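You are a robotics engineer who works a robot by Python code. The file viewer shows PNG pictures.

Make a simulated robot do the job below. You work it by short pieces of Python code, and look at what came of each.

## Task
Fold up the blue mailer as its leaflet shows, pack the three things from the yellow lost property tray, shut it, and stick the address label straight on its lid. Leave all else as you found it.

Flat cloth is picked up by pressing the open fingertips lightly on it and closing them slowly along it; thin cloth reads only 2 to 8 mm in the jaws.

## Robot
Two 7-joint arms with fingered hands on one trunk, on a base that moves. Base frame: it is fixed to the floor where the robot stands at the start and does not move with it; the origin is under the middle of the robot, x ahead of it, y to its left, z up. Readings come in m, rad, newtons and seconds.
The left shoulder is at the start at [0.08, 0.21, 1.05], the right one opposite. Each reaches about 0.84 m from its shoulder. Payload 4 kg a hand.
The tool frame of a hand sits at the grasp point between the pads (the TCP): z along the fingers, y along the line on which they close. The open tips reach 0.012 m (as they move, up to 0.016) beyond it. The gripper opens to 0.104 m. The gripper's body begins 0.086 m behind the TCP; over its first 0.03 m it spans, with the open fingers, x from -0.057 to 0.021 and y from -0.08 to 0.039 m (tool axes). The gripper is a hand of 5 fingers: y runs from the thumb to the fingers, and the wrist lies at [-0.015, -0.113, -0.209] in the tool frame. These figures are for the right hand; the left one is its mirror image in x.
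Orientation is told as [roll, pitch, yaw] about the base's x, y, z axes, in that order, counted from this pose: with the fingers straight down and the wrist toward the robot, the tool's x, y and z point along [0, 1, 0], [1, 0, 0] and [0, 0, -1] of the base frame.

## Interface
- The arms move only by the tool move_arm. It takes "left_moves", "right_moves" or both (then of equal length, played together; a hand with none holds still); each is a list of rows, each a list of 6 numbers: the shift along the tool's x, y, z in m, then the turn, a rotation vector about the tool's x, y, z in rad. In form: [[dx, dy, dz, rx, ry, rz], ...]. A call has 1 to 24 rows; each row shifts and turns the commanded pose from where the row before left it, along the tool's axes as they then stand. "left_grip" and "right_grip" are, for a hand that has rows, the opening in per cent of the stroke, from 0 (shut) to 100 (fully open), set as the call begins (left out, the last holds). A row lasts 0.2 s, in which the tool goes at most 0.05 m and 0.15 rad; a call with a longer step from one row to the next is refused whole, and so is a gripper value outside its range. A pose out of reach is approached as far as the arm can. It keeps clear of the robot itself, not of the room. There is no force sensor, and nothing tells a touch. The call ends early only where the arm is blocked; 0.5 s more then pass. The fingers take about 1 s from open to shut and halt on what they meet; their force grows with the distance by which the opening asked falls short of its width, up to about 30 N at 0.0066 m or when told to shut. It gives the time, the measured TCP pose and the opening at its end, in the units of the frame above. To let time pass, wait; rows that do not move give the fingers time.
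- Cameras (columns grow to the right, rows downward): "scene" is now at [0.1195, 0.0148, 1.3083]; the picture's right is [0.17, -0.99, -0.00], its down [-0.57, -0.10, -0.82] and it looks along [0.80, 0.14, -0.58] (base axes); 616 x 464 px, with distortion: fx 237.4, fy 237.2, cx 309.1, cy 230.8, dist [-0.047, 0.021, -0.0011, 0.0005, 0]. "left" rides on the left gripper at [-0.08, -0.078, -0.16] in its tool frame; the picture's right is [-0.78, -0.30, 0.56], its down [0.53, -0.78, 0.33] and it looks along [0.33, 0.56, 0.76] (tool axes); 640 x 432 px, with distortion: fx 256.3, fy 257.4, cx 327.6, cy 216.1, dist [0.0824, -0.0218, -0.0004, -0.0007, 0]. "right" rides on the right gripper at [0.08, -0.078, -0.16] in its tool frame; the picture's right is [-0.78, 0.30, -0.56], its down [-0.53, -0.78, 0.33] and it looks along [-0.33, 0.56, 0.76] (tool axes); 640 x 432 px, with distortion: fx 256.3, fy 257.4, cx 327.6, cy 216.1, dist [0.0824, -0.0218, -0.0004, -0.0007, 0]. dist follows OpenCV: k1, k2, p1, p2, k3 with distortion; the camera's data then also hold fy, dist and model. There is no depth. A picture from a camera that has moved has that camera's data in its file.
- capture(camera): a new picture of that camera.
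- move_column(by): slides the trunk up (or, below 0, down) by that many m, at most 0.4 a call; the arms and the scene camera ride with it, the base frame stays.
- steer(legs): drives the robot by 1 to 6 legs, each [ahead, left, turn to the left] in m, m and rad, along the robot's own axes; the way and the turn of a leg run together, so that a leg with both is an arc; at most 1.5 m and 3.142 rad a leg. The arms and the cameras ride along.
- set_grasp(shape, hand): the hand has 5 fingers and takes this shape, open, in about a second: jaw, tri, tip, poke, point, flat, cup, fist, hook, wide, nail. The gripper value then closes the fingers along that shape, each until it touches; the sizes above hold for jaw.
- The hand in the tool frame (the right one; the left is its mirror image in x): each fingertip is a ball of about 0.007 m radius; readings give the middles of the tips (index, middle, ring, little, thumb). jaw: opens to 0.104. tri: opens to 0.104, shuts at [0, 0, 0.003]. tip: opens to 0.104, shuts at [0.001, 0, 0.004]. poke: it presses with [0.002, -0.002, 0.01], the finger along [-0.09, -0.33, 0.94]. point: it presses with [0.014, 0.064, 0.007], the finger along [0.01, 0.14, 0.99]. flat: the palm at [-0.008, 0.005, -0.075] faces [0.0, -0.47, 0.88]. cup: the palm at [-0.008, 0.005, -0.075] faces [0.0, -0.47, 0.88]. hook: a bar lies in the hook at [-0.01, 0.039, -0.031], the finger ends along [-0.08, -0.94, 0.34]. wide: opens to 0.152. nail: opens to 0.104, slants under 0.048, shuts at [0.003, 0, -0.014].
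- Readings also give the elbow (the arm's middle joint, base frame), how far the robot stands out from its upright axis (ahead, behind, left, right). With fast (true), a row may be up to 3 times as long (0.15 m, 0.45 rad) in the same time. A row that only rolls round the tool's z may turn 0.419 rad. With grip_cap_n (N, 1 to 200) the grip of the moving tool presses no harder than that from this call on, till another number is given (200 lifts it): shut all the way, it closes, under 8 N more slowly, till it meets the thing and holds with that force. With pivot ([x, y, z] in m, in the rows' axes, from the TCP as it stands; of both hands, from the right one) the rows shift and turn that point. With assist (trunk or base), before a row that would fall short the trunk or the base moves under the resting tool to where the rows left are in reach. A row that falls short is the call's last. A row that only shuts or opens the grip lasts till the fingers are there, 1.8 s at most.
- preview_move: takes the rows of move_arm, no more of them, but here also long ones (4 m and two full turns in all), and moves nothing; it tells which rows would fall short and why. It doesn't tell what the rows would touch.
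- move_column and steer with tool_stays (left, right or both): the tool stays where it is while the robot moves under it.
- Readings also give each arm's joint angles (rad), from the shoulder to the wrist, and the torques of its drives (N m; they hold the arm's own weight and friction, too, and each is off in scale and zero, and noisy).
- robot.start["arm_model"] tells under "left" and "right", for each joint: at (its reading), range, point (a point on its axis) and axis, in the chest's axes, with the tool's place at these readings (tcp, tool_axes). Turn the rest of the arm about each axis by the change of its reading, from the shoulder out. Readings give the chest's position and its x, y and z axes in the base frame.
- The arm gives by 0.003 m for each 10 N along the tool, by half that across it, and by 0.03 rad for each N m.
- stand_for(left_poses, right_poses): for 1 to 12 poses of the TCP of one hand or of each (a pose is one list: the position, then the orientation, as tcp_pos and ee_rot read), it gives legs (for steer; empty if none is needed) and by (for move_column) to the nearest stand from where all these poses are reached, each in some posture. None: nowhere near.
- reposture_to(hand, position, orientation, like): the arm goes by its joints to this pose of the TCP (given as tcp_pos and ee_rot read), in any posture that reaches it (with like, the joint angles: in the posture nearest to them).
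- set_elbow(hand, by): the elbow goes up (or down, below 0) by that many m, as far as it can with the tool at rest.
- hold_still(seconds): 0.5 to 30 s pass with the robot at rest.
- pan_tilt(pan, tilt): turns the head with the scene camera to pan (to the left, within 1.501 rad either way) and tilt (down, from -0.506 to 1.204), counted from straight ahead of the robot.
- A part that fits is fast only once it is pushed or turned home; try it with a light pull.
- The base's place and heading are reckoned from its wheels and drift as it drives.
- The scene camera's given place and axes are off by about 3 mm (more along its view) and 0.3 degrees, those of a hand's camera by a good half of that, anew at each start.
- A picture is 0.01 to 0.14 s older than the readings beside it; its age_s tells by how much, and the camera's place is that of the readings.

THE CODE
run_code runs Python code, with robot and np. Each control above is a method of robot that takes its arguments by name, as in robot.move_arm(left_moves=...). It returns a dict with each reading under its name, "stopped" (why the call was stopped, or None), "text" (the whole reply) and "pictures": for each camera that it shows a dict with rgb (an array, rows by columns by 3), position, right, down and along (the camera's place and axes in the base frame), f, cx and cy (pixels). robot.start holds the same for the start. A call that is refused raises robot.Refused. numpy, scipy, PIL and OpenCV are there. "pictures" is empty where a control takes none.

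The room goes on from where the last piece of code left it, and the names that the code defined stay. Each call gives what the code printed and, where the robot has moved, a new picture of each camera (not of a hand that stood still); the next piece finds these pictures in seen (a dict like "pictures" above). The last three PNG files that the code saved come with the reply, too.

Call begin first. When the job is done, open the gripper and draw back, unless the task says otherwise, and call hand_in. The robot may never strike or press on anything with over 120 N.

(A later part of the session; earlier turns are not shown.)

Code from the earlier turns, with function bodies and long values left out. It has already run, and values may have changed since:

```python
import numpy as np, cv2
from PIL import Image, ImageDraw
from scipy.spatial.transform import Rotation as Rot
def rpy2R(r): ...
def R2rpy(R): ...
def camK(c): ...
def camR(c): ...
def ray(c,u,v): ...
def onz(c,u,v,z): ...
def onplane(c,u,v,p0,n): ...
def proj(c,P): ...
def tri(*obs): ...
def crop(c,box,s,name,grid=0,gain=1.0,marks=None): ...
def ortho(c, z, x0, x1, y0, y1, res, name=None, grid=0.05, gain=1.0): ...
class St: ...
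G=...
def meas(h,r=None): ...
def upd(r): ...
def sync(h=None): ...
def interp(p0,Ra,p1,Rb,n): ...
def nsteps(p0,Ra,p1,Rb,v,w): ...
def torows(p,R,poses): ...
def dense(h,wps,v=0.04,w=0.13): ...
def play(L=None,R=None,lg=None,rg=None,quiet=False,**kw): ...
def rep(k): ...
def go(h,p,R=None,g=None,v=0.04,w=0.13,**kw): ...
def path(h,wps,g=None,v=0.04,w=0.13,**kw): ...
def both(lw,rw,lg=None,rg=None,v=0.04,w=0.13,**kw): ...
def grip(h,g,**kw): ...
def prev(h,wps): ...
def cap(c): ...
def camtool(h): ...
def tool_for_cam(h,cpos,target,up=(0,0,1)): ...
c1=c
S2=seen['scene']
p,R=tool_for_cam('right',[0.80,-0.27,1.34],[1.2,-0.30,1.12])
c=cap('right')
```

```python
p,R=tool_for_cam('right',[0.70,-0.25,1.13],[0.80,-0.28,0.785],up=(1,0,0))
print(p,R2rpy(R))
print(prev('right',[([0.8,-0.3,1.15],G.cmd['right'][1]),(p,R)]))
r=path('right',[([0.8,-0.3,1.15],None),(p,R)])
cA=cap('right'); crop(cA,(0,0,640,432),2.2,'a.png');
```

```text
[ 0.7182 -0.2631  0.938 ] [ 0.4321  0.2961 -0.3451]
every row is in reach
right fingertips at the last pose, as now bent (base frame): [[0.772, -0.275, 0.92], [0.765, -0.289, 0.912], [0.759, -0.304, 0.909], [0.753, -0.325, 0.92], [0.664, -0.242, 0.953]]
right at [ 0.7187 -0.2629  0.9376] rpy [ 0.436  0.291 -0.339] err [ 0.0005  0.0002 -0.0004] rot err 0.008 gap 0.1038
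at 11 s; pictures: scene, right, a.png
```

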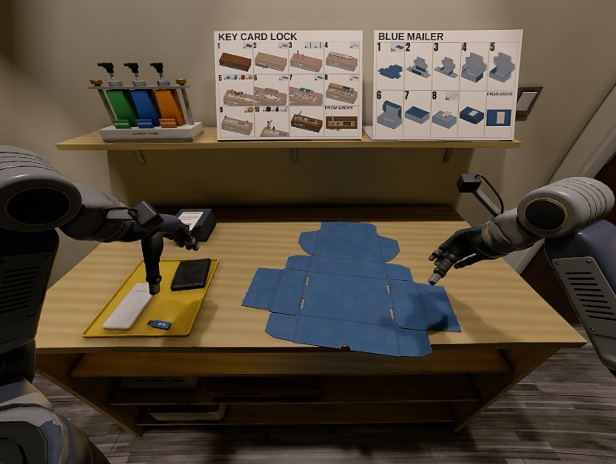

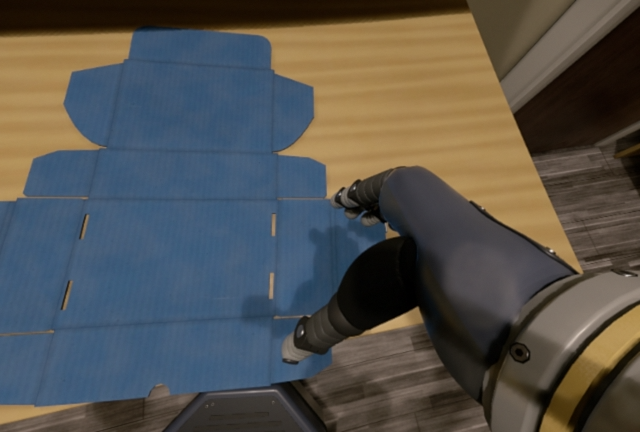

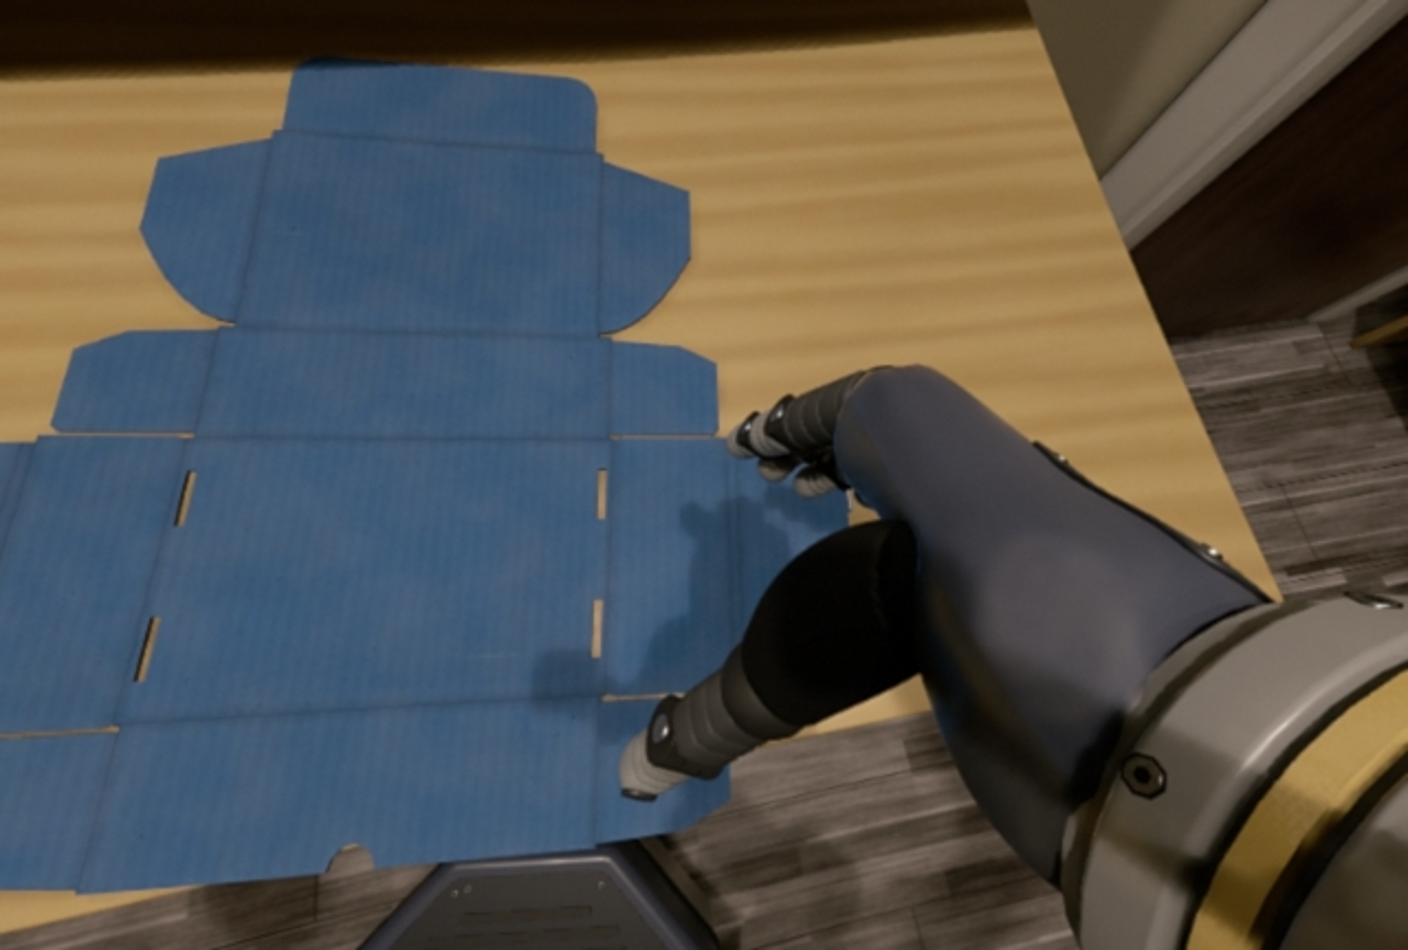

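```python
p,R=tool_for_cam('right',[0.62,-0.42,1.02],[0.80,-0.33,0.785],up=(1,0,0.3))
print(p,R2rpy(R))
print(prev('right',[(p,R)]))
r=path('right',[(p,R)])
cB=cap('right'); crop(cB,(0,0,640,432),2.2,'a.png');
ortho(cA,0.785,0.55,1.17,-0.42,0.22,0.0005,'o.png');
```

```text
[ 0.7012 -0.3576  0.8561] [ 0.9191  0.0607 -0.204 ]
every row is in reach
right fingertips at the last pose, as now bent (base frame): [[0.759, -0.363, 0.855], [0.757, -0.372, 0.841], [0.753, -0.385, 0.83], [0.747, -0.408, 0.83], [0.643, -0.343, 0.858]]
right at [ 0.7009 -0.3567  0.8549] rpy [ 0.92   0.065 -0.201] err [-0.0003  0.0009 -0.0012] rot err 0.005 gap 0.1038
at 12 s; pictures: scene, right, a.png, o.png
```

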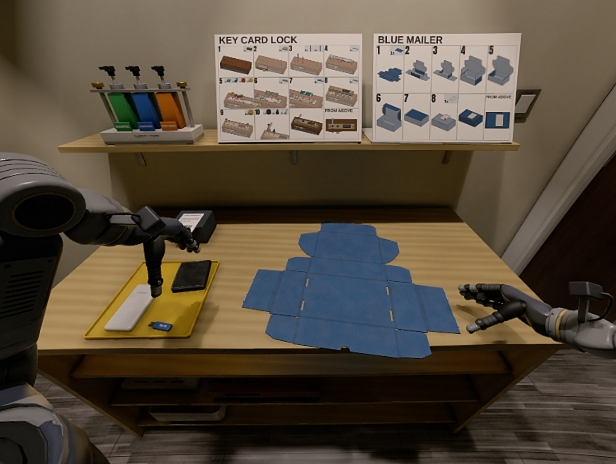

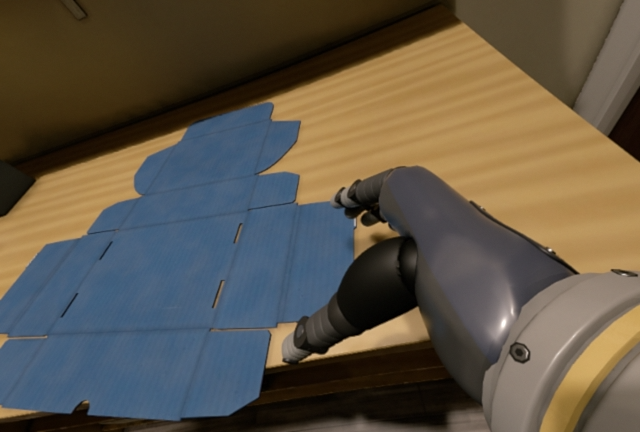

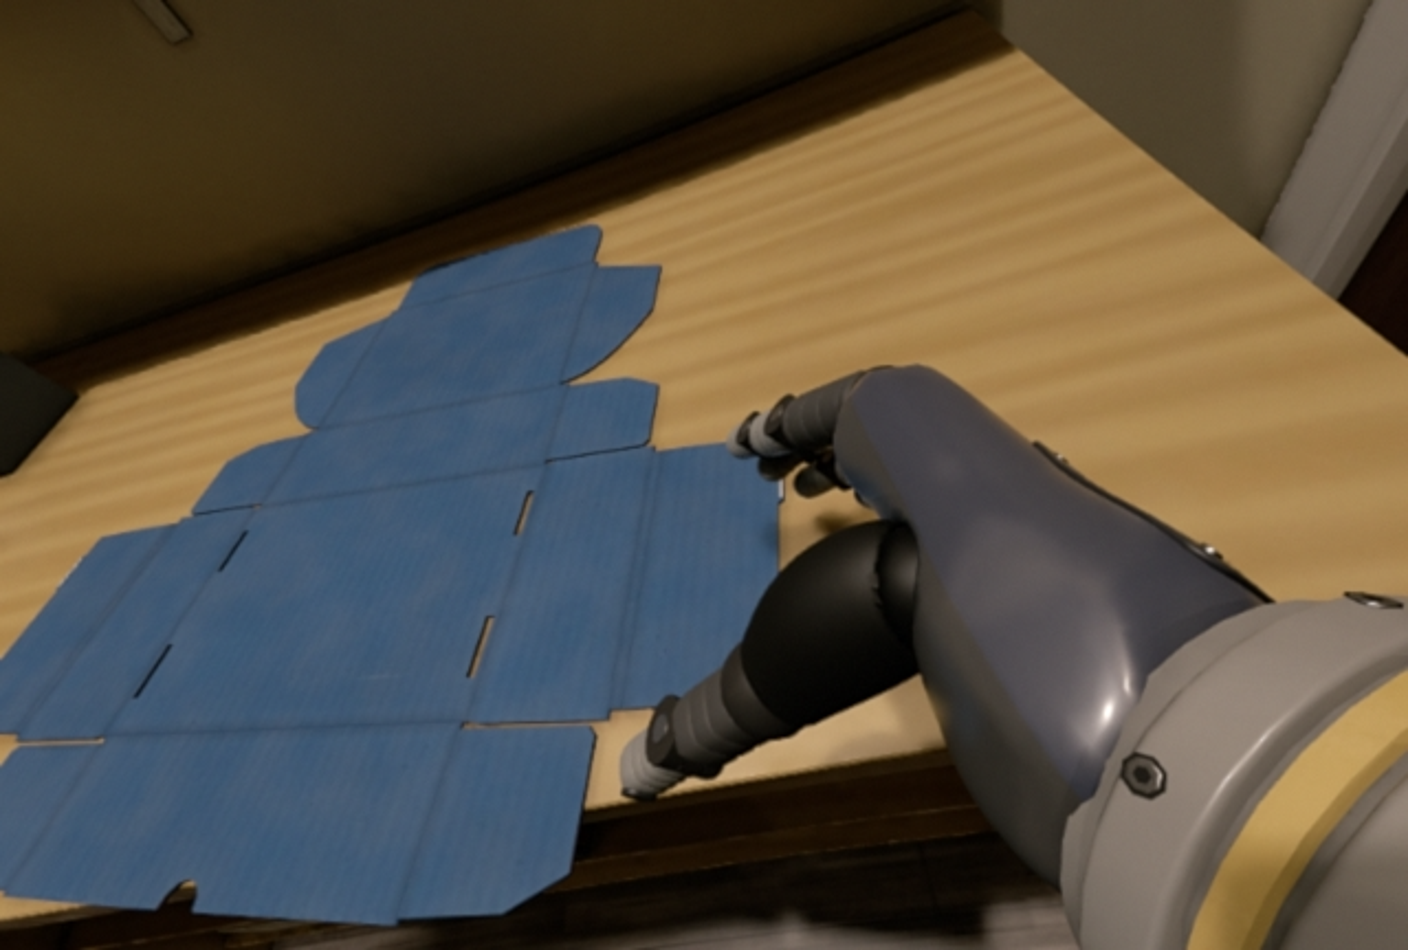

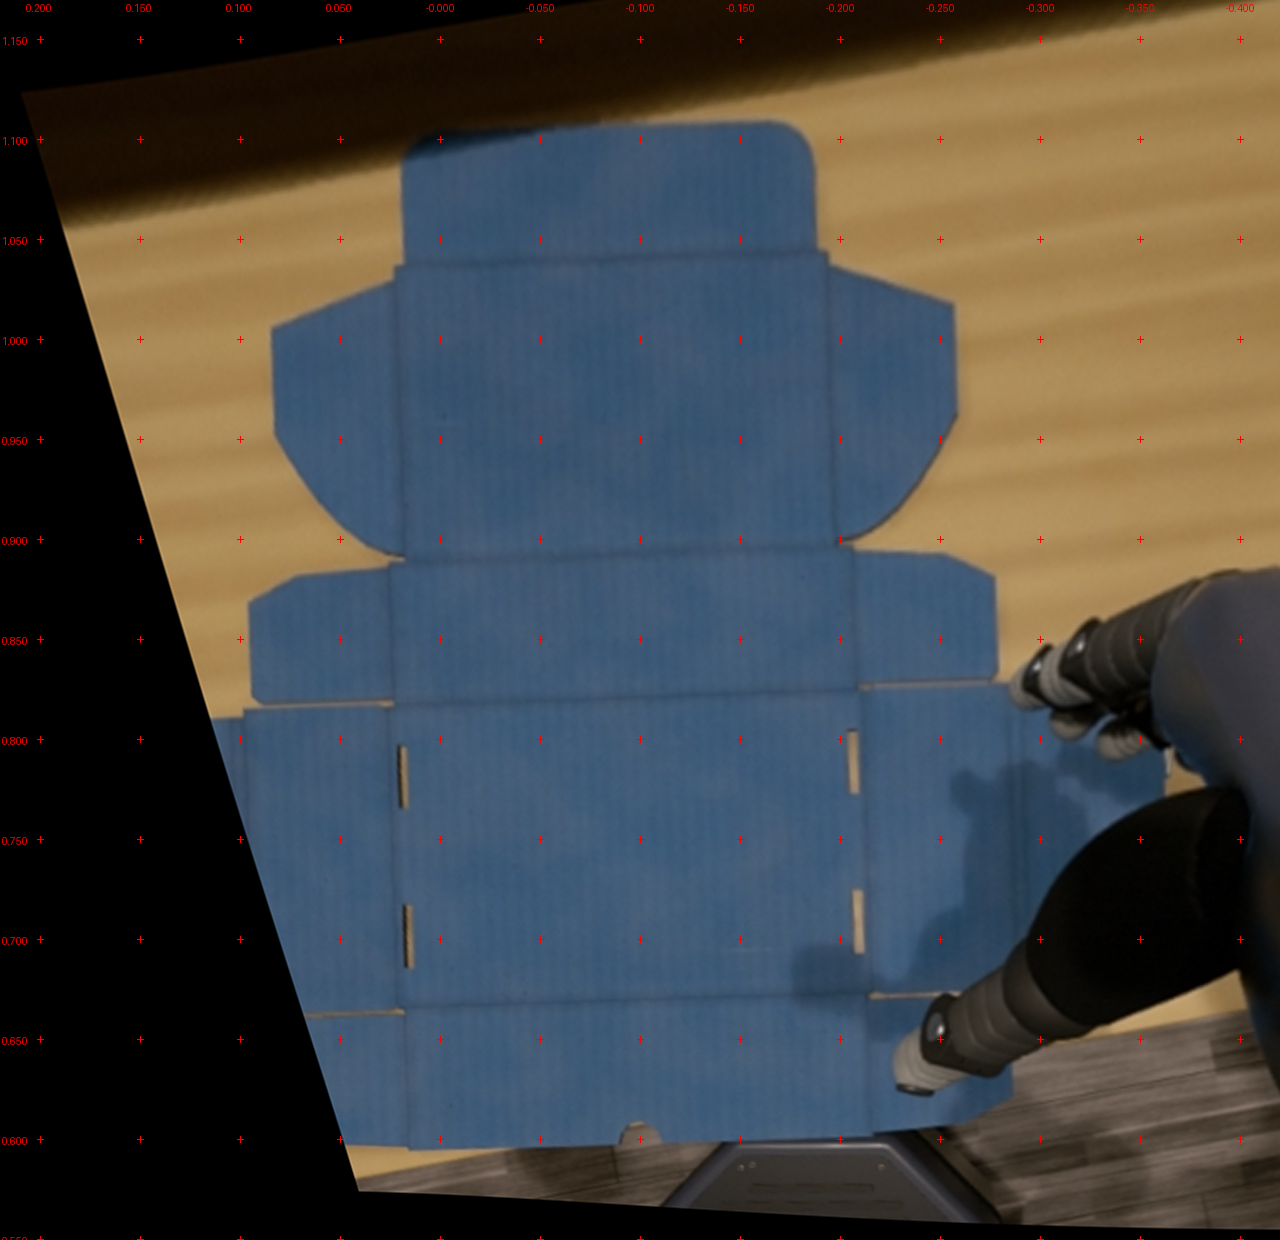

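```python
f=lambda x,y:(x/2.2-.5,y/2.2-.5)
pairs={'slotRB top':((603,470),(531,492)),'slotRB bot':((601,518),(517,533)),'slotRF top':((598,602),(491,617)),'slotRF bot':((596,657),(470,677)),
'dustR corner':((690,192),(661,267)),'earRB':((716,363),(658,384)),'frontR corner':((593,846),(397,921)),'frontL':((79,892),(4,892)),'slotLF bot':((140,682),(136,697)),'slotLB top':((192,472),(245,532)),'lidR corner':((603,154),(597,263))}
for k,(a,b) in pairs.items(): print(k,tri((cA,*f(*a)),(cB,*f(*b))))
ortho(cB,0.785,0.55,1.17,-0.42,0.22,0.0005,'o.png');
```

```text
slotRB top (array([ 0.8046, -0.2053,  0.7828]), [0.0011, 0.0011])
slotRB bot (array([ 0.7741, -0.2065,  0.784 ]), [0.0004, 0.0004])
slotRF top (array([ 0.724 , -0.2079,  0.7825]), [0.0005, 0.0005])
slotRF bot (array([ 0.6933, -0.209 ,  0.7832]), [0.0007, 0.0007])
dustR corner (array([ 1.0191, -0.2565,  0.7821]), [0.0014, 0.0014])
earRB (array([ 0.883 , -0.2766,  0.7824]), [0.0009, 0.0009])
frontR corner (array([ 0.602 , -0.2146,  0.7813]), [0.0003, 0.0003])
frontL (array([0.5954, 0.016 , 0.7836]), [0.0003, 0.0003])
slotLF bot (array([0.686 , 0.0164, 0.7831]), [0.0001, 0.0001])
slotLB top (array([0.7968, 0.0212, 0.783 ]), [0.0009, 0.0009])
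lidR corner (array([ 1.0452, -0.1925,  0.7829]), [0.0014, 0.0014])
at 12 s; pictures: o.png
```

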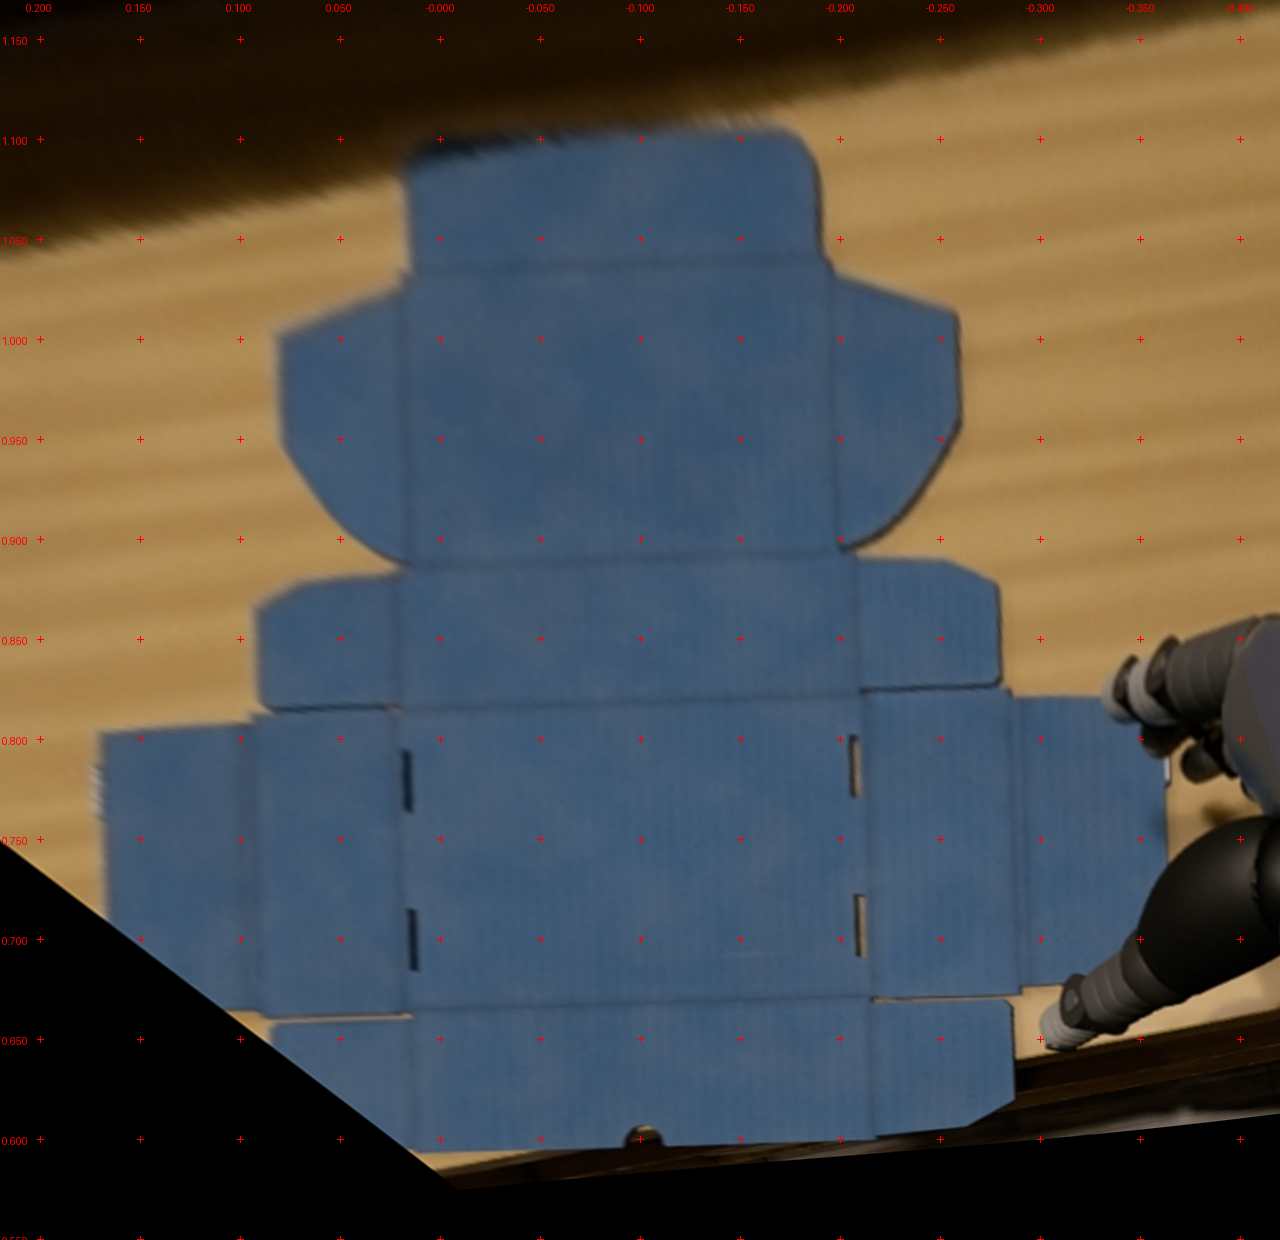

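```python
lib3=r'''
def orthop(c,o,a,b,ua,ub,res,name=None,grid=0.02,gain=1.0,pts=None):
    # picture right = a (from ua[0] to ua[1]), picture down = b (ub[0] to ub[1])
    us=np.arange(ua[0],ua[1],res); vs=np.arange(ub[0],ub[1],res)
    V,U=np.meshgrid(vs,us,indexing='ij'); P=np.array(o)+U.reshape(-1,1)*np.array(a)+V.reshape(-1,1)*np.array(b)
    uv=np.nan_to_num(proj(c,P),nan=-100).reshape(len(vs),len(us),2).astype(np.float32)
    A=cv2.remap(c['rgb'],uv[...,0],uv[...,1],cv2.INTER_CUBIC)
    if gain!=1.0: A=(255*(A/255.)**(1/gain)).astype(np.uint8)
    im=Image.fromarray(A); d=ImageDraw.Draw(im)
    if grid:
        gu=np.arange(np.ceil(ua[0]/grid)*grid,ua[1],grid); gv=np.arange(np.ceil(ub[0]/grid)*grid,ub[1],grid)
        for v in gv:
            d.text((2,(v-ub[0])/res-5),'%d'%round(v*1000),fill=(255,0,0))
            for u in gu:
                X,Y=(u-ua[0])/res,(v-ub[0])/res; d.line([(X-2,Y),(X+2,Y)],fill=(255,0,0)); d.line([(X,Y-2),(X,Y+2)],fill=(255,0,0))
        for u in gu: d.text(((u-ua[0])/res-8,2),'%d'%round(u*1000),fill=(255,0,0))
    if pts is not None:
        for u,v in pts:
            X,Y=(u-ua[0])/res,(v-ub[0])/res; r=0.007/res; d.ellipse([X-r,Y-r,X+r,Y+r],outline=(0,255,0))
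    if name: im.save(name)
    return im
def sheet(ims,ncol,name):
    w=max(i.width for i in ims);h=max(i.height for i in ims); n=(len(ims)+ncol-1)//ncol
    o=Image.new('RGB',(w*ncol,h*n))
    for k,i in enumerate(ims): o.paste(i,((k%ncol)*w,(k//ncol)*h))
    o.save(name)
def shape(h,s):
    r=upd(robot.set_grasp(shape=s,hand=h)); return r
def tips(h):
    p,R=meas(h); return p+np.array(G.last[h+'_fingertips'])@R.T
'''
open('lib3.py','w').write(lib3); exec(lib3)
Rv=rpy2R([0,0,np.pi/2])
Rv=Rot.from_euler('y',0.45).as_matrix()@Rv
print(Rv)
p=np.array([0.56,-0.04,1.10])
print(prev('right',[([0.66,-0.25,1.05],rpy2R([0,0,0.6])),(p,Rv)]))
```

```text
[[-0.9004  0.     -0.435 ]
 [ 0.      1.      0.    ]
 [ 0.435  -0.     -0.9004]]
every row is in reach
right fingertips at the last pose, as now bent (base frame): [[0.551, 0.019, 1.099], [0.566, 0.02, 1.091], [0.583, 0.02, 1.087], [0.605, 0.018, 1.097], [0.558, -0.098, 1.097]]
at 12 s; pictures: scene
```

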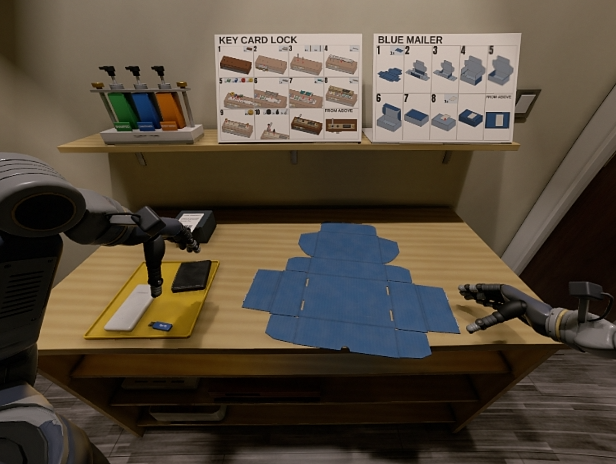

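```python
r=path('right',[([0.70,-0.35,0.98],None),([0.66,-0.25,1.05],rpy2R([0,0,0.6])),(p,Rv)])
upd(robot.pan_tilt(pan=0.0,tilt=0.6))
prof={}
def snap(tag):
    c=cap('scene'); P,R=meas('right'); t=np.array(G.last['right_fingertips'])
    im=orthop(c,P,-R[:,1],R[:,2],(-0.12,0.13),(-0.2,0.03),0.0005,gain=1.8,pts=[(-a[1],a[2]) for a in t])
    ImageDraw.Draw(im).text((200,20),tag,fill=(255,255,0)); prof[tag]=(c,P,R,t); print(tag,t.round(4).tolist(),G.last['right_finger_gap'])
    return im
ims=[snap('jaw100')]
grip('right',40,quiet=True); ims.append(snap('jaw40'))
grip('right',0,quiet=True); ims.append(snap('jaw0'))
shape('right','point'); ims.append(snap('point'))
shape('right','poke'); ims.append(snap('poke'))
shape('right','flat'); ims.append(snap('flat'))
sheet(ims,3,'a.png')
```

```text
right at [ 0.559  -0.0396  1.099 ] rpy [ 0.45  -0.001  1.576] err [-0.001   0.0004 -0.001 ] rot err 0.005 gap 0.1038
jaw100 [[0.0055, 0.0576, 0.0028], [-0.0108, 0.0592, 0.0036], [-0.0284, 0.0592, -0.0003], [-0.0431, 0.0569, -0.0188], [-0.0001, -0.0595, 0.0023]] 0.1038
jaw40 [[0.0062, 0.0283, 0.004], [-0.0111, 0.0278, 0.0044], [-0.0262, 0.0282, 0.0004], [-0.0424, 0.031, -0.0114], [0.0001, -0.0286, 0.0026]] 0.0425
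jaw0 [[0.0065, 0.004, 0.0048], [-0.0108, 0.0032, 0.0044], [-0.0267, 0.0028, 0.0006], [-0.0433, 0.0061, -0.0121], [0.0003, -0.0073, 0.0033]] 0.0002
point [[0.0134, 0.0607, 0.0021], [-0.0094, -0.0085, -0.0525], [-0.0248, -0.0099, -0.0604], [-0.0371, -0.0107, -0.0616], [0.0184, 0.0328, -0.0266]] 0.0002
poke [[0.0008, 0.0068, 0.0042], [-0.0087, -0.0039, -0.0423], [-0.0257, -0.0072, -0.05], [-0.0375, -0.0087, -0.0557], [0.0094, -0.0003, -0.0395]] 0.0002
flat [[0.0112, 0.094, -0.0218], [-0.01, 0.0988, -0.0127], [-0.0322, 0.094, -0.0214], [-0.0565, 0.0676, -0.0291], [0.0439, 0.0549, -0.047]] 0.0002
at 27 s; pictures: scene, right, a.png
```

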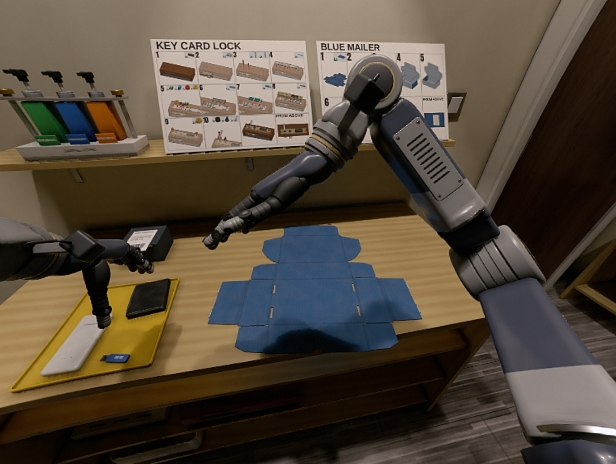

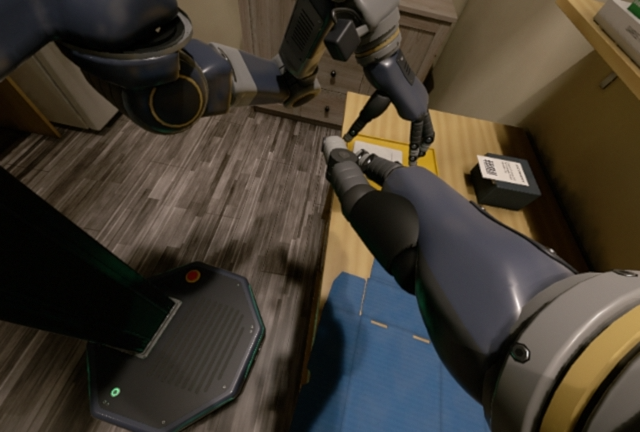

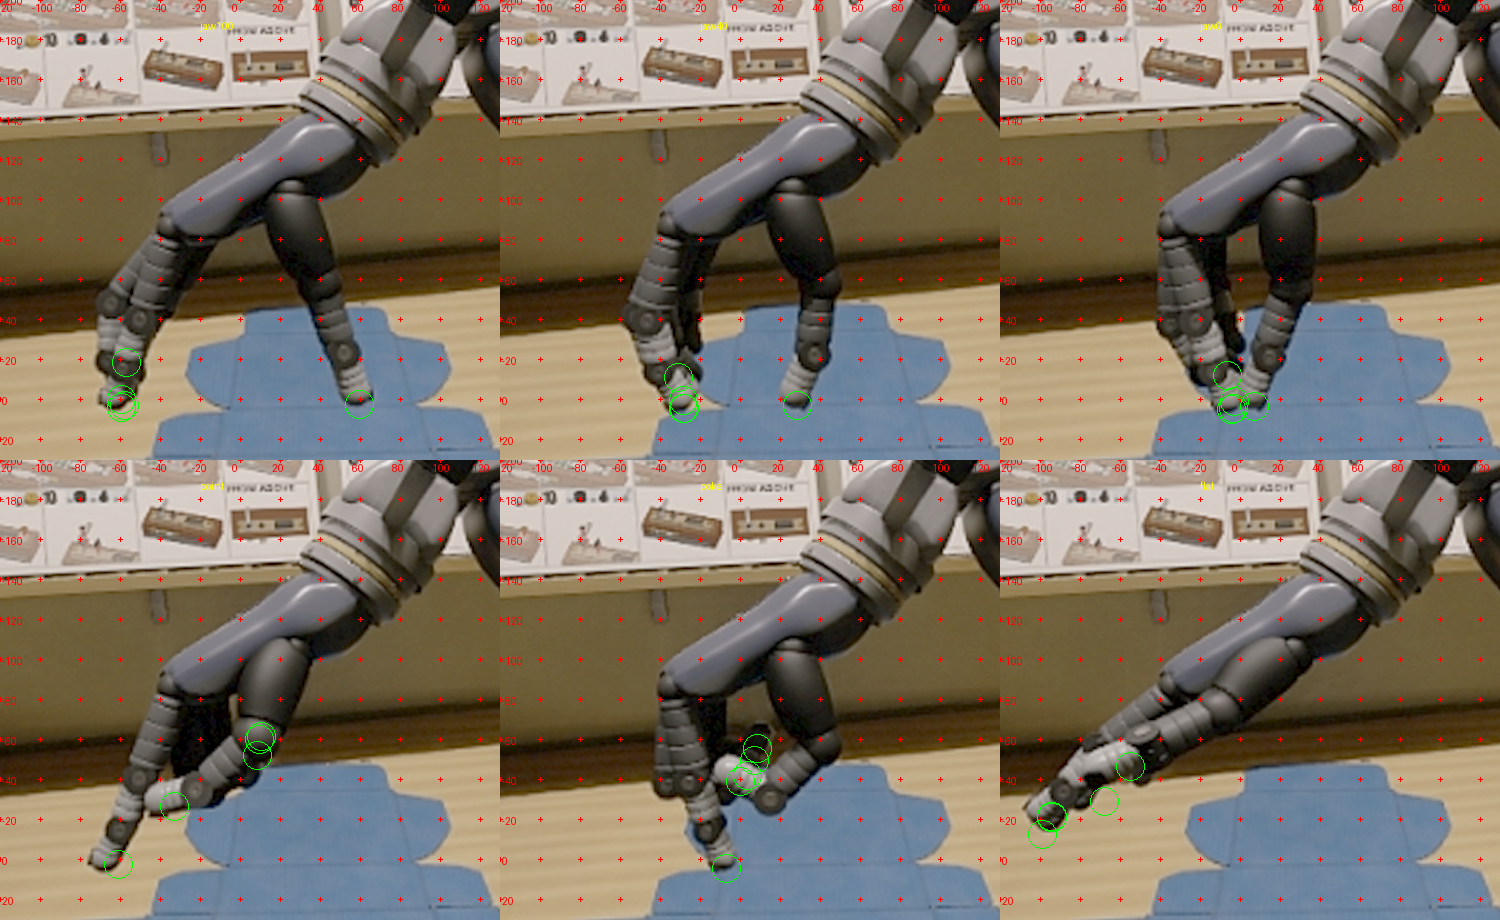

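```python
shape('right','nail'); ims=[snap('nail100')]
grip('right',40,quiet=True); ims.append(snap('nail40'))
grip('right',10,quiet=True); ims.append(snap('nail10'))
shape('right','tip'); grip('right',10,quiet=True); ims.append(snap('tip10'))
shape('right','hook'); ims.append(snap('hook'))
shape('right','wide'); ims.append(snap('wide'))
sheet(ims,3,'a.png')
```

```text
nail100 [[0.0002, 0.0621, 0.0011], [-0.0079, -0.0039, -0.0431], [-0.0249, -0.0074, -0.051], [-0.0372, -0.008, -0.0568], [0.0095, -0.053, 0.0048]] 0.0936
nail40 [[0.0013, 0.028, -0.0142], [-0.0089, -0.0036, -0.0466], [-0.0244, -0.0071, -0.0542], [-0.0367, -0.0082, -0.0621], [0.0009, -0.0279, -0.0153]] 0.041
nail10 [[0.0028, 0.0113, -0.0134], [-0.0089, -0.0036, -0.0466], [-0.0244, -0.0071, -0.0542], [-0.0359, -0.0084, -0.0623], [0.0034, -0.0143, -0.0147]] 0.0104
tip10 [[0.0011, 0.0118, 0.0042], [-0.0089, -0.0036, -0.0466], [-0.0244, -0.0071, -0.0542], [-0.0372, -0.008, -0.0622], [-0.0003, -0.0133, 0.0028]] 0.0085
hook [[0.0081, 0.0342, -0.0162], [-0.0114, 0.0382, -0.0104], [-0.0289, 0.0333, -0.0143], [-0.0477, 0.0244, -0.0278], [0.0488, 0.0494, -0.0427]] 0.04
wide [[0.0062, 0.0799, -0.0143], [-0.0115, 0.0797, -0.0117], [-0.0275, 0.0794, -0.0143], [-0.0457, 0.0765, -0.0358], [0.0074, -0.0781, -0.0111]] 0.1277
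at 37 s; pictures: scene, right, a.png
```

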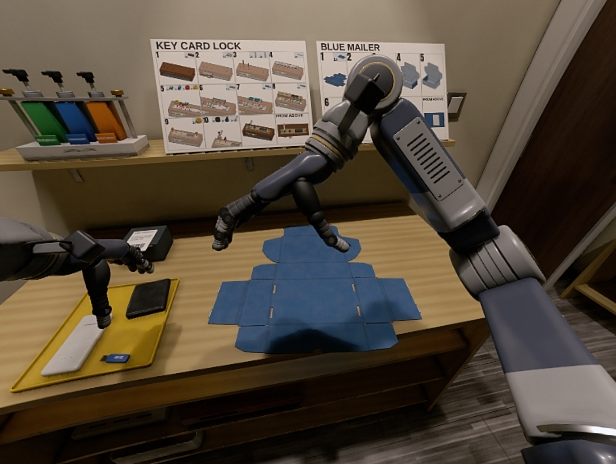

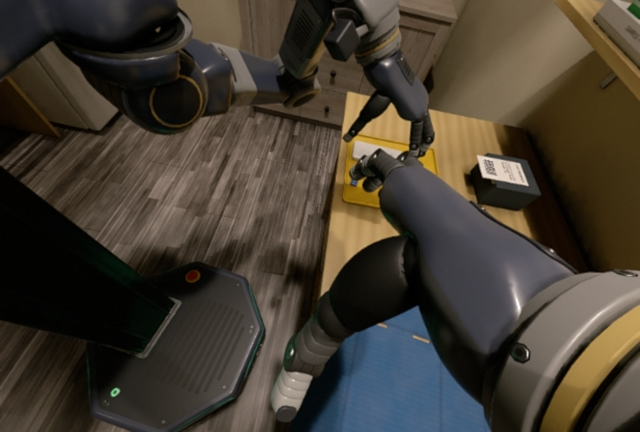

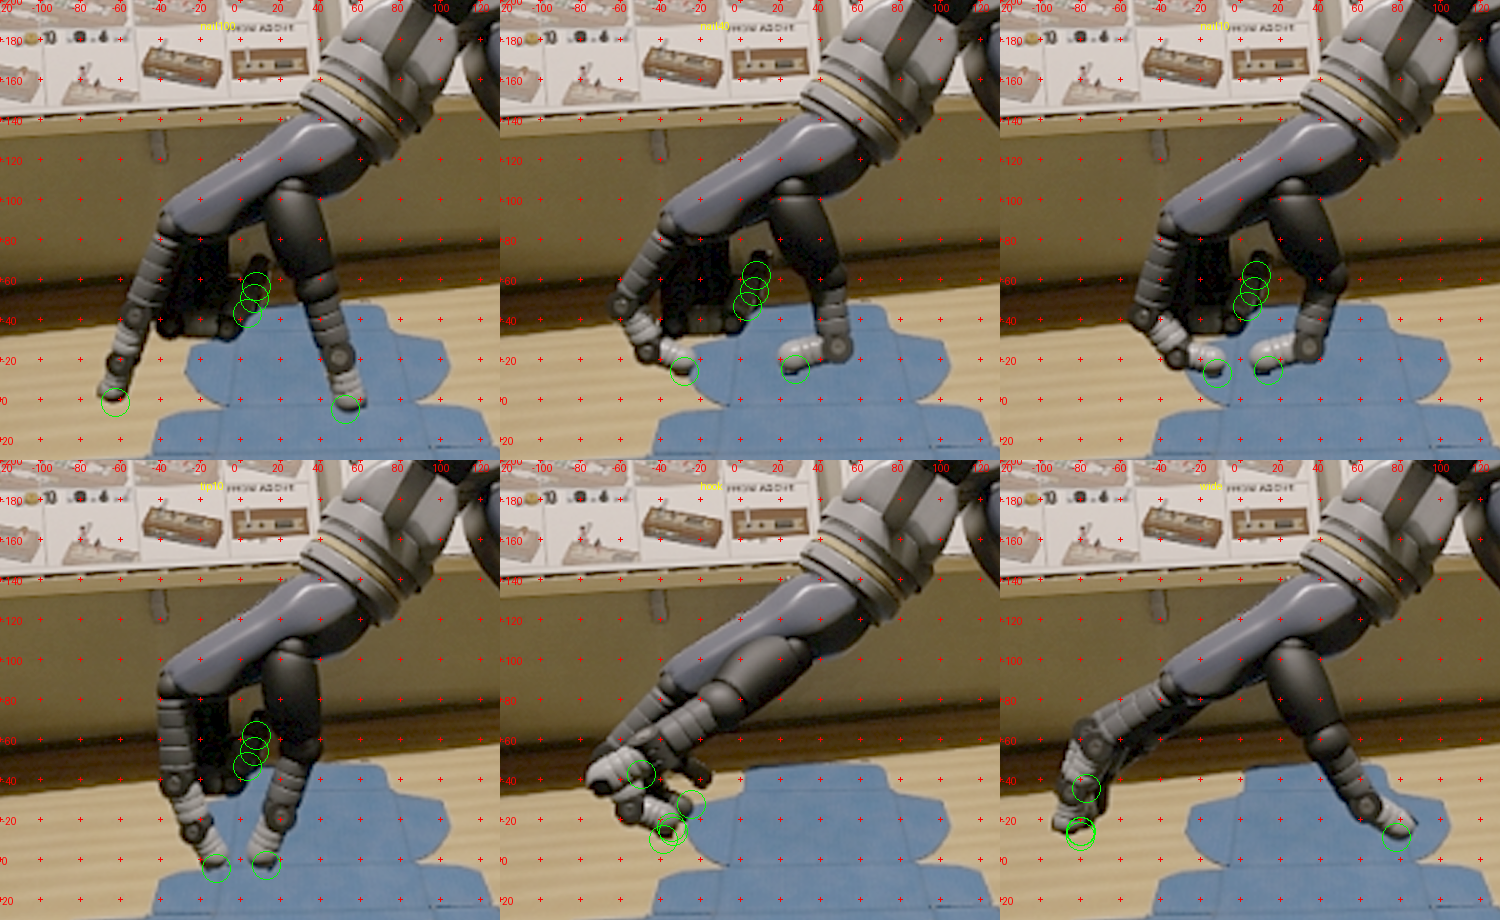

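```python
lib4=r'''
def Rz(a): return Rot.from_euler('z',a).as_matrix()
def Ry(a): return Rot.from_euler('y',a).as_matrix()
def Rx(a): return Rot.from_euler('x',a).as_matrix()
D=np.pi/180
def B(X,Y,Z=0.0):
    return np.array([G.box[0],G.box[1],G.zt])+Rz(G.box[2])@np.array([X,Y,Z])
def toB(P): return (np.array(P)-np.array([G.box[0],G.box[1],G.zt]))@Rz(G.box[2])
def RB(roll=0,pitch=0,yaw=0): return Rz(G.box[2])@rpy2R([roll*D,pitch*D,yaw*D])
def at(P,R,t): return (np.array(P)-R@np.array(t),R)
def ft(h,i): return np.array(G.last[h+'_fingertips'][i])
def probe(h,dirv,n,step=0.001):
    for i in range(n):
        p,R=G.cmd[h]; go(h,p+np.array(dirv)*step,quiet=True)
        q,Q=meas(h); print('cmd',G.cmd[h][0],'err',(q-G.cmd[h][0]).round(4),'tips z',tips(h)[:,2].round(4),'tq',G.last[h+'_joint torques'])
'''
open('lib4.py','w').write(lib4); exec(lib4)
G.box=[0.7445,-0.094,0.029]; G.zt=0.783
shape('right','flat')
go('right',[0.52,-0.36,0.98],rpy2R([0,-0.1,0.3]))
Rl=RB(0,0,-90)
print(prev('left',[(B(0.025,0.035,0.1),Rl),(B(0.025,0.035,0.01),Rl)]))
path('left',[(B(0.025,0.035,0.16),Rl),(B(0.025,0.035,0.022),Rl)])
print(G.last['left_joint angles'],G.last['left_elbow'])
```

```text
right at [ 0.5209 -0.3608  0.98  ] rpy [-0.004 -0.102  0.305] err [ 0.0009 -0.0008  0.    ] rot err 0.006 gap 0.0961
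every row is in reach
left fingertips at the last pose, as now bent (base frame): [[0.764, -0.116, 0.79], [0.781, -0.117, 0.789], [0.798, -0.117, 0.793], [0.813, -0.114, 0.812], [0.767, 0.001, 0.791]]
left at [ 0.7702 -0.0579  0.8064] rpy [ 0.006  0.002 -1.541] err [0.0017 0.0004 0.0014] rot err 0.006 gap 0.1037
[0.258, 1.222, -1.014, 0.981, 1.491, -1.426, -0.979] [0.5384, 0.2209, 0.9403]
at 46 s; pictures: scene, right, left
```

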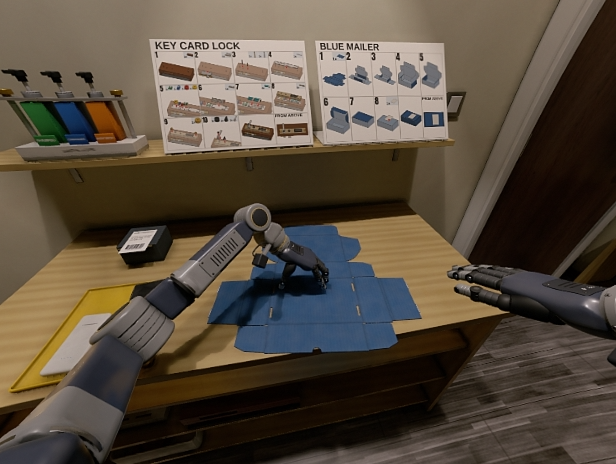

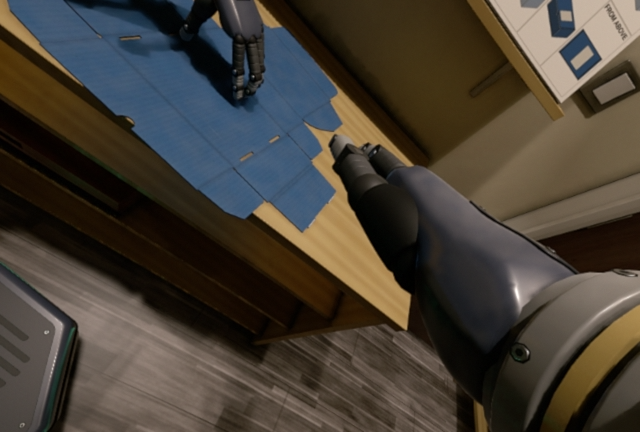

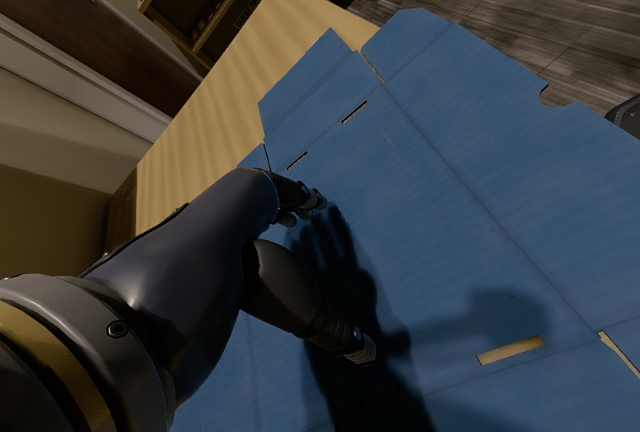

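```python
go('left',B(0.025,0.035,0.016),quiet=True)
probe('left',[0,0,-1],6,0.0015)
print(G.last['left_fingertips'])
```

```text
cmd [ 0.7685 -0.0583  0.7975] err [-0.0002  0.0008 -0.    ] tips z [0.794  0.7931 0.7968 0.8167 0.7957] tq [-0.21, 14.08, 4.58, 3.82, 0.8, 0.33, -0.04]
cmd [ 0.7685 -0.0583  0.796 ] err [0.0014 0.0001 0.0004] tips z [0.7929 0.792  0.7958 0.8157 0.7946] tq [-0.14, 14.42, 4.28, 3.56, 0.87, 0.34, -0.04]
cmd [ 0.7685 -0.0583  0.7945] err [0.0006 0.0011 0.0014] tips z [0.7924 0.7915 0.7953 0.8152 0.7941] tq [-0.15, 13.85, 4.28, 3.77, 0.88, 0.37, -0.04]
cmd [ 0.7685 -0.0583  0.793 ] err [-0.0002  0.0004  0.0021] tips z [0.7919 0.791  0.7948 0.8147 0.793 ] tq [-0.4, 12.97, 3.79, 3.83, 0.76, 0.07, -0.02]
cmd [ 0.7685 -0.0583  0.7915] err [-0.0001  0.0006  0.0031] tips z [0.7916 0.7907 0.7946 0.8144 0.7922] tq [-0.24, 11.82, 3.21, 2.79, 0.46, -0.02, -0.06]
cmd [ 0.7685 -0.0583  0.79  ] err [0.0001 0.0001 0.0037] tips z [0.7908 0.7899 0.7937 0.8136 0.7913] tq [-0.96, 11.7, 2.66, 3.25, 0.42, -0.1, -0.09]
[[-0.006, 0.0578, 0.0033], [0.0107, 0.0586, 0.0043], [0.0276, 0.06, 0.0006], [0.0431, 0.0575, -0.0192], [0.0001, -0.0589, 0.002]]
at 50 s; pictures: scene, left
```

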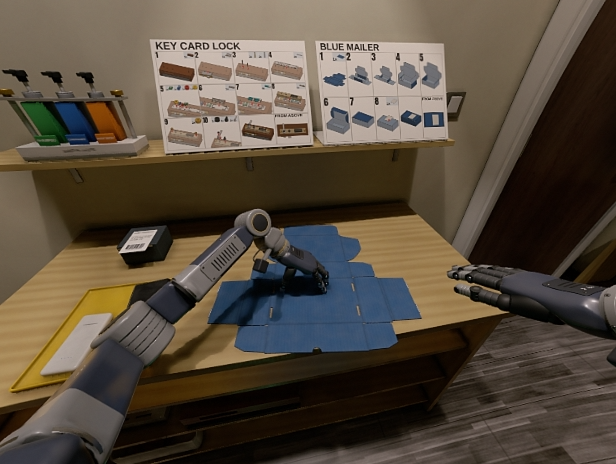

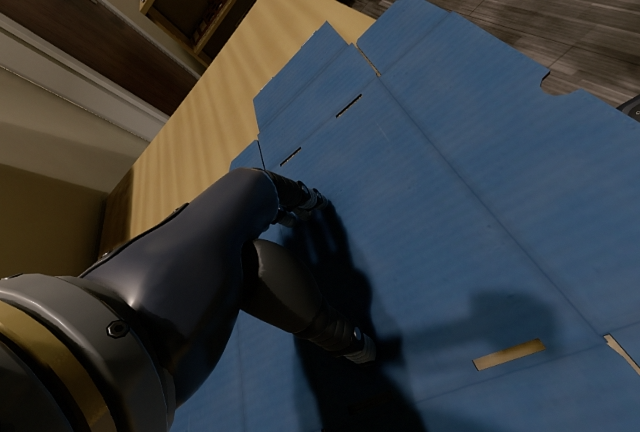

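```python
lib5=r'''
# blank model, box frame: X toward the lid, Y left. panel: parent, hinge point, outward dir, outline (flat coords)
hx,hy=0.0755,0.118
def mir(P): return [(x,-y) for x,y in P]
PAN={}
PAN['base']=(None,None,None,[(-hx,-hy),(hx,-hy),(hx,hy),(-hx,hy)])
fh=0.0715; wy=0.1155
PAN['F']=('base',(-hx,0),(-1,0),[(-hx,wy),(-hx-fh,wy),(-hx-fh,0.01),(-hx-fh+0.01,0),(-hx-fh,-0.01),(-hx-fh,-wy),(-hx,-wy)])
PAN['K']=('base',(hx,0),(1,0),[(hx,wy),(hx+0.0725,wy),(hx+0.0725,-wy),(hx,-wy)])
lx=hx+0.0725; ly=0.108; lx2=lx+0.1475
PAN['lid']=('K',(lx,0),(1,0),[(lx,ly),(lx2,ly),(lx2,-ly),(lx,-ly)])
PAN['T']=('lid',(lx2,0),(1,0),[(lx2,0.103),(lx2+0.048,0.103),(lx2+0.061,0.098),(lx2+0.066,0.085),(lx2+0.066,-0.085),(lx2+0.061,-0.098),(lx2+0.048,-0.103),(lx2,-0.103)])
for s,n in((1,'L'),(-1,'R')):
    m=(lambda P:P) if s==1 else mir
    ear=[(0.0785,wy),(0.0785,0.182),(0.083,0.186),(0.129,0.186),(0.1415,0.162),(0.145,wy)]
    PAN['eK'+n]=('K',(0,s*wy),(0,s),m(ear))
    PAN['eF'+n]=('F',(0,s*wy),(0,s),m([(-x,y) for x,y in ear]))
    PAN['S'+n]=('base',(0,s*hy),(0,s),m([(-0.077,hy),(-0.077,0.192),(0.077,0.192),(0.077,hy)]))
    PAN['r'+n]=('S'+n,(0,s*0.192),(0,s),m([(-0.072,0.192),(-0.072,0.199),(0.072,0.199),(0.072,0.192)]))
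    PAN['I'+n]=('r'+n,(0,s*0.199),(0,s),m([(-0.072,0.199),(-0.072,0.269),(0.072,0.269),(0.072,0.199)]))
    PAN['d'+n]=('lid',(0,s*ly),(0,s),m([(lx+0.002,ly),(lx+0.008,0.127),(lx+0.025,0.147),(lx+0.063,0.171),(lx+0.118,0.171),(lx2-0.007,ly)]))
def PT(n,A):
    par,h,o,_=PAN[n]
    if par is None: return np.eye(3),np.zeros(3)
    Rp,tp=PT(par,A); ax=np.cross([o[0],o[1],0],[0,0,1.]); Rl=Rot.from_rotvec(ax*A.get(n,0)*D).as_matrix(); h=np.array([h[0],h[1],0.])
    return Rp@Rl, Rp@(h-Rl@h)+tp
def PB(n,x,y,A=None,z=0.0):
    R,t=PT(n,G.A if A is None else A); return R@np.array([x,y,z])+t
def PW(n,x,y,A=None,z=0.0): return B(*PB(n,x,y,A,z))
def outlines(A=None,names=None):
    out=[]
    for n in (names or PAN):
        P=PAN[n][3]; Q=np.array([PW(n,x,y,A) for x,y in P+[P[0]]])
        out.append(np.concatenate([np.linspace(Q[i],Q[i+1],6) for i in range(len(Q)-1)]))
    return out
def autobox(c,pts,m=25):
    uv=proj(c,np.concatenate(pts)); uv=uv[np.isfinite(uv[:,0])]; H,W=c['rgb'].shape[:2]
    return (int(max(0,uv[:,0].min()-m)),int(max(0,uv[:,1].min()-m)),int(min(W,uv[:,0].max()+m)),int(min(H,uv[:,1].max()+m)))
def ov(c,name,A=None,names=None,box=None,W=1100,gain=1.4,grid=20,draw=True,extra=[]):
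    c=G.pics[c] if isinstance(c,str) else c
    o=outlines(A,names); box=box or autobox(c,o); s=min(W/(box[2]-box[0]),0.8*W/(box[3]-box[1]))
    print(name,'box',box,'scale %.3f'%s); G.lastcrop=getattr(G,'lastcrop',{}); G.lastcrop[name]=(c,box,s)
    return crop(c,box,s,name,grid=grid,gain=gain,marks=(o if draw else [])+extra)
def px(name,X,Y):
    c,box,s=G.lastcrop[name]; return (c,X/s-.5+box[0],Y/s-.5+box[1])
'''
open('lib5.py','w').write(lib5); exec(lib5)
G.A={}
ov(cA,'a.png',W=1400,grid=0); ov(cap('left'),'b.png',W=1200,grid=0); ov(cap('scene'),'c.png',grid=0);
```

```text
a.png box (0, 1, 416, 431) scale 2.605
b.png box (0, 0, 640, 432) scale 1.875
c.png box (185, 202, 447, 378) scale 4.198
at 50 s; pictures: a.png, b.png, c.png
```

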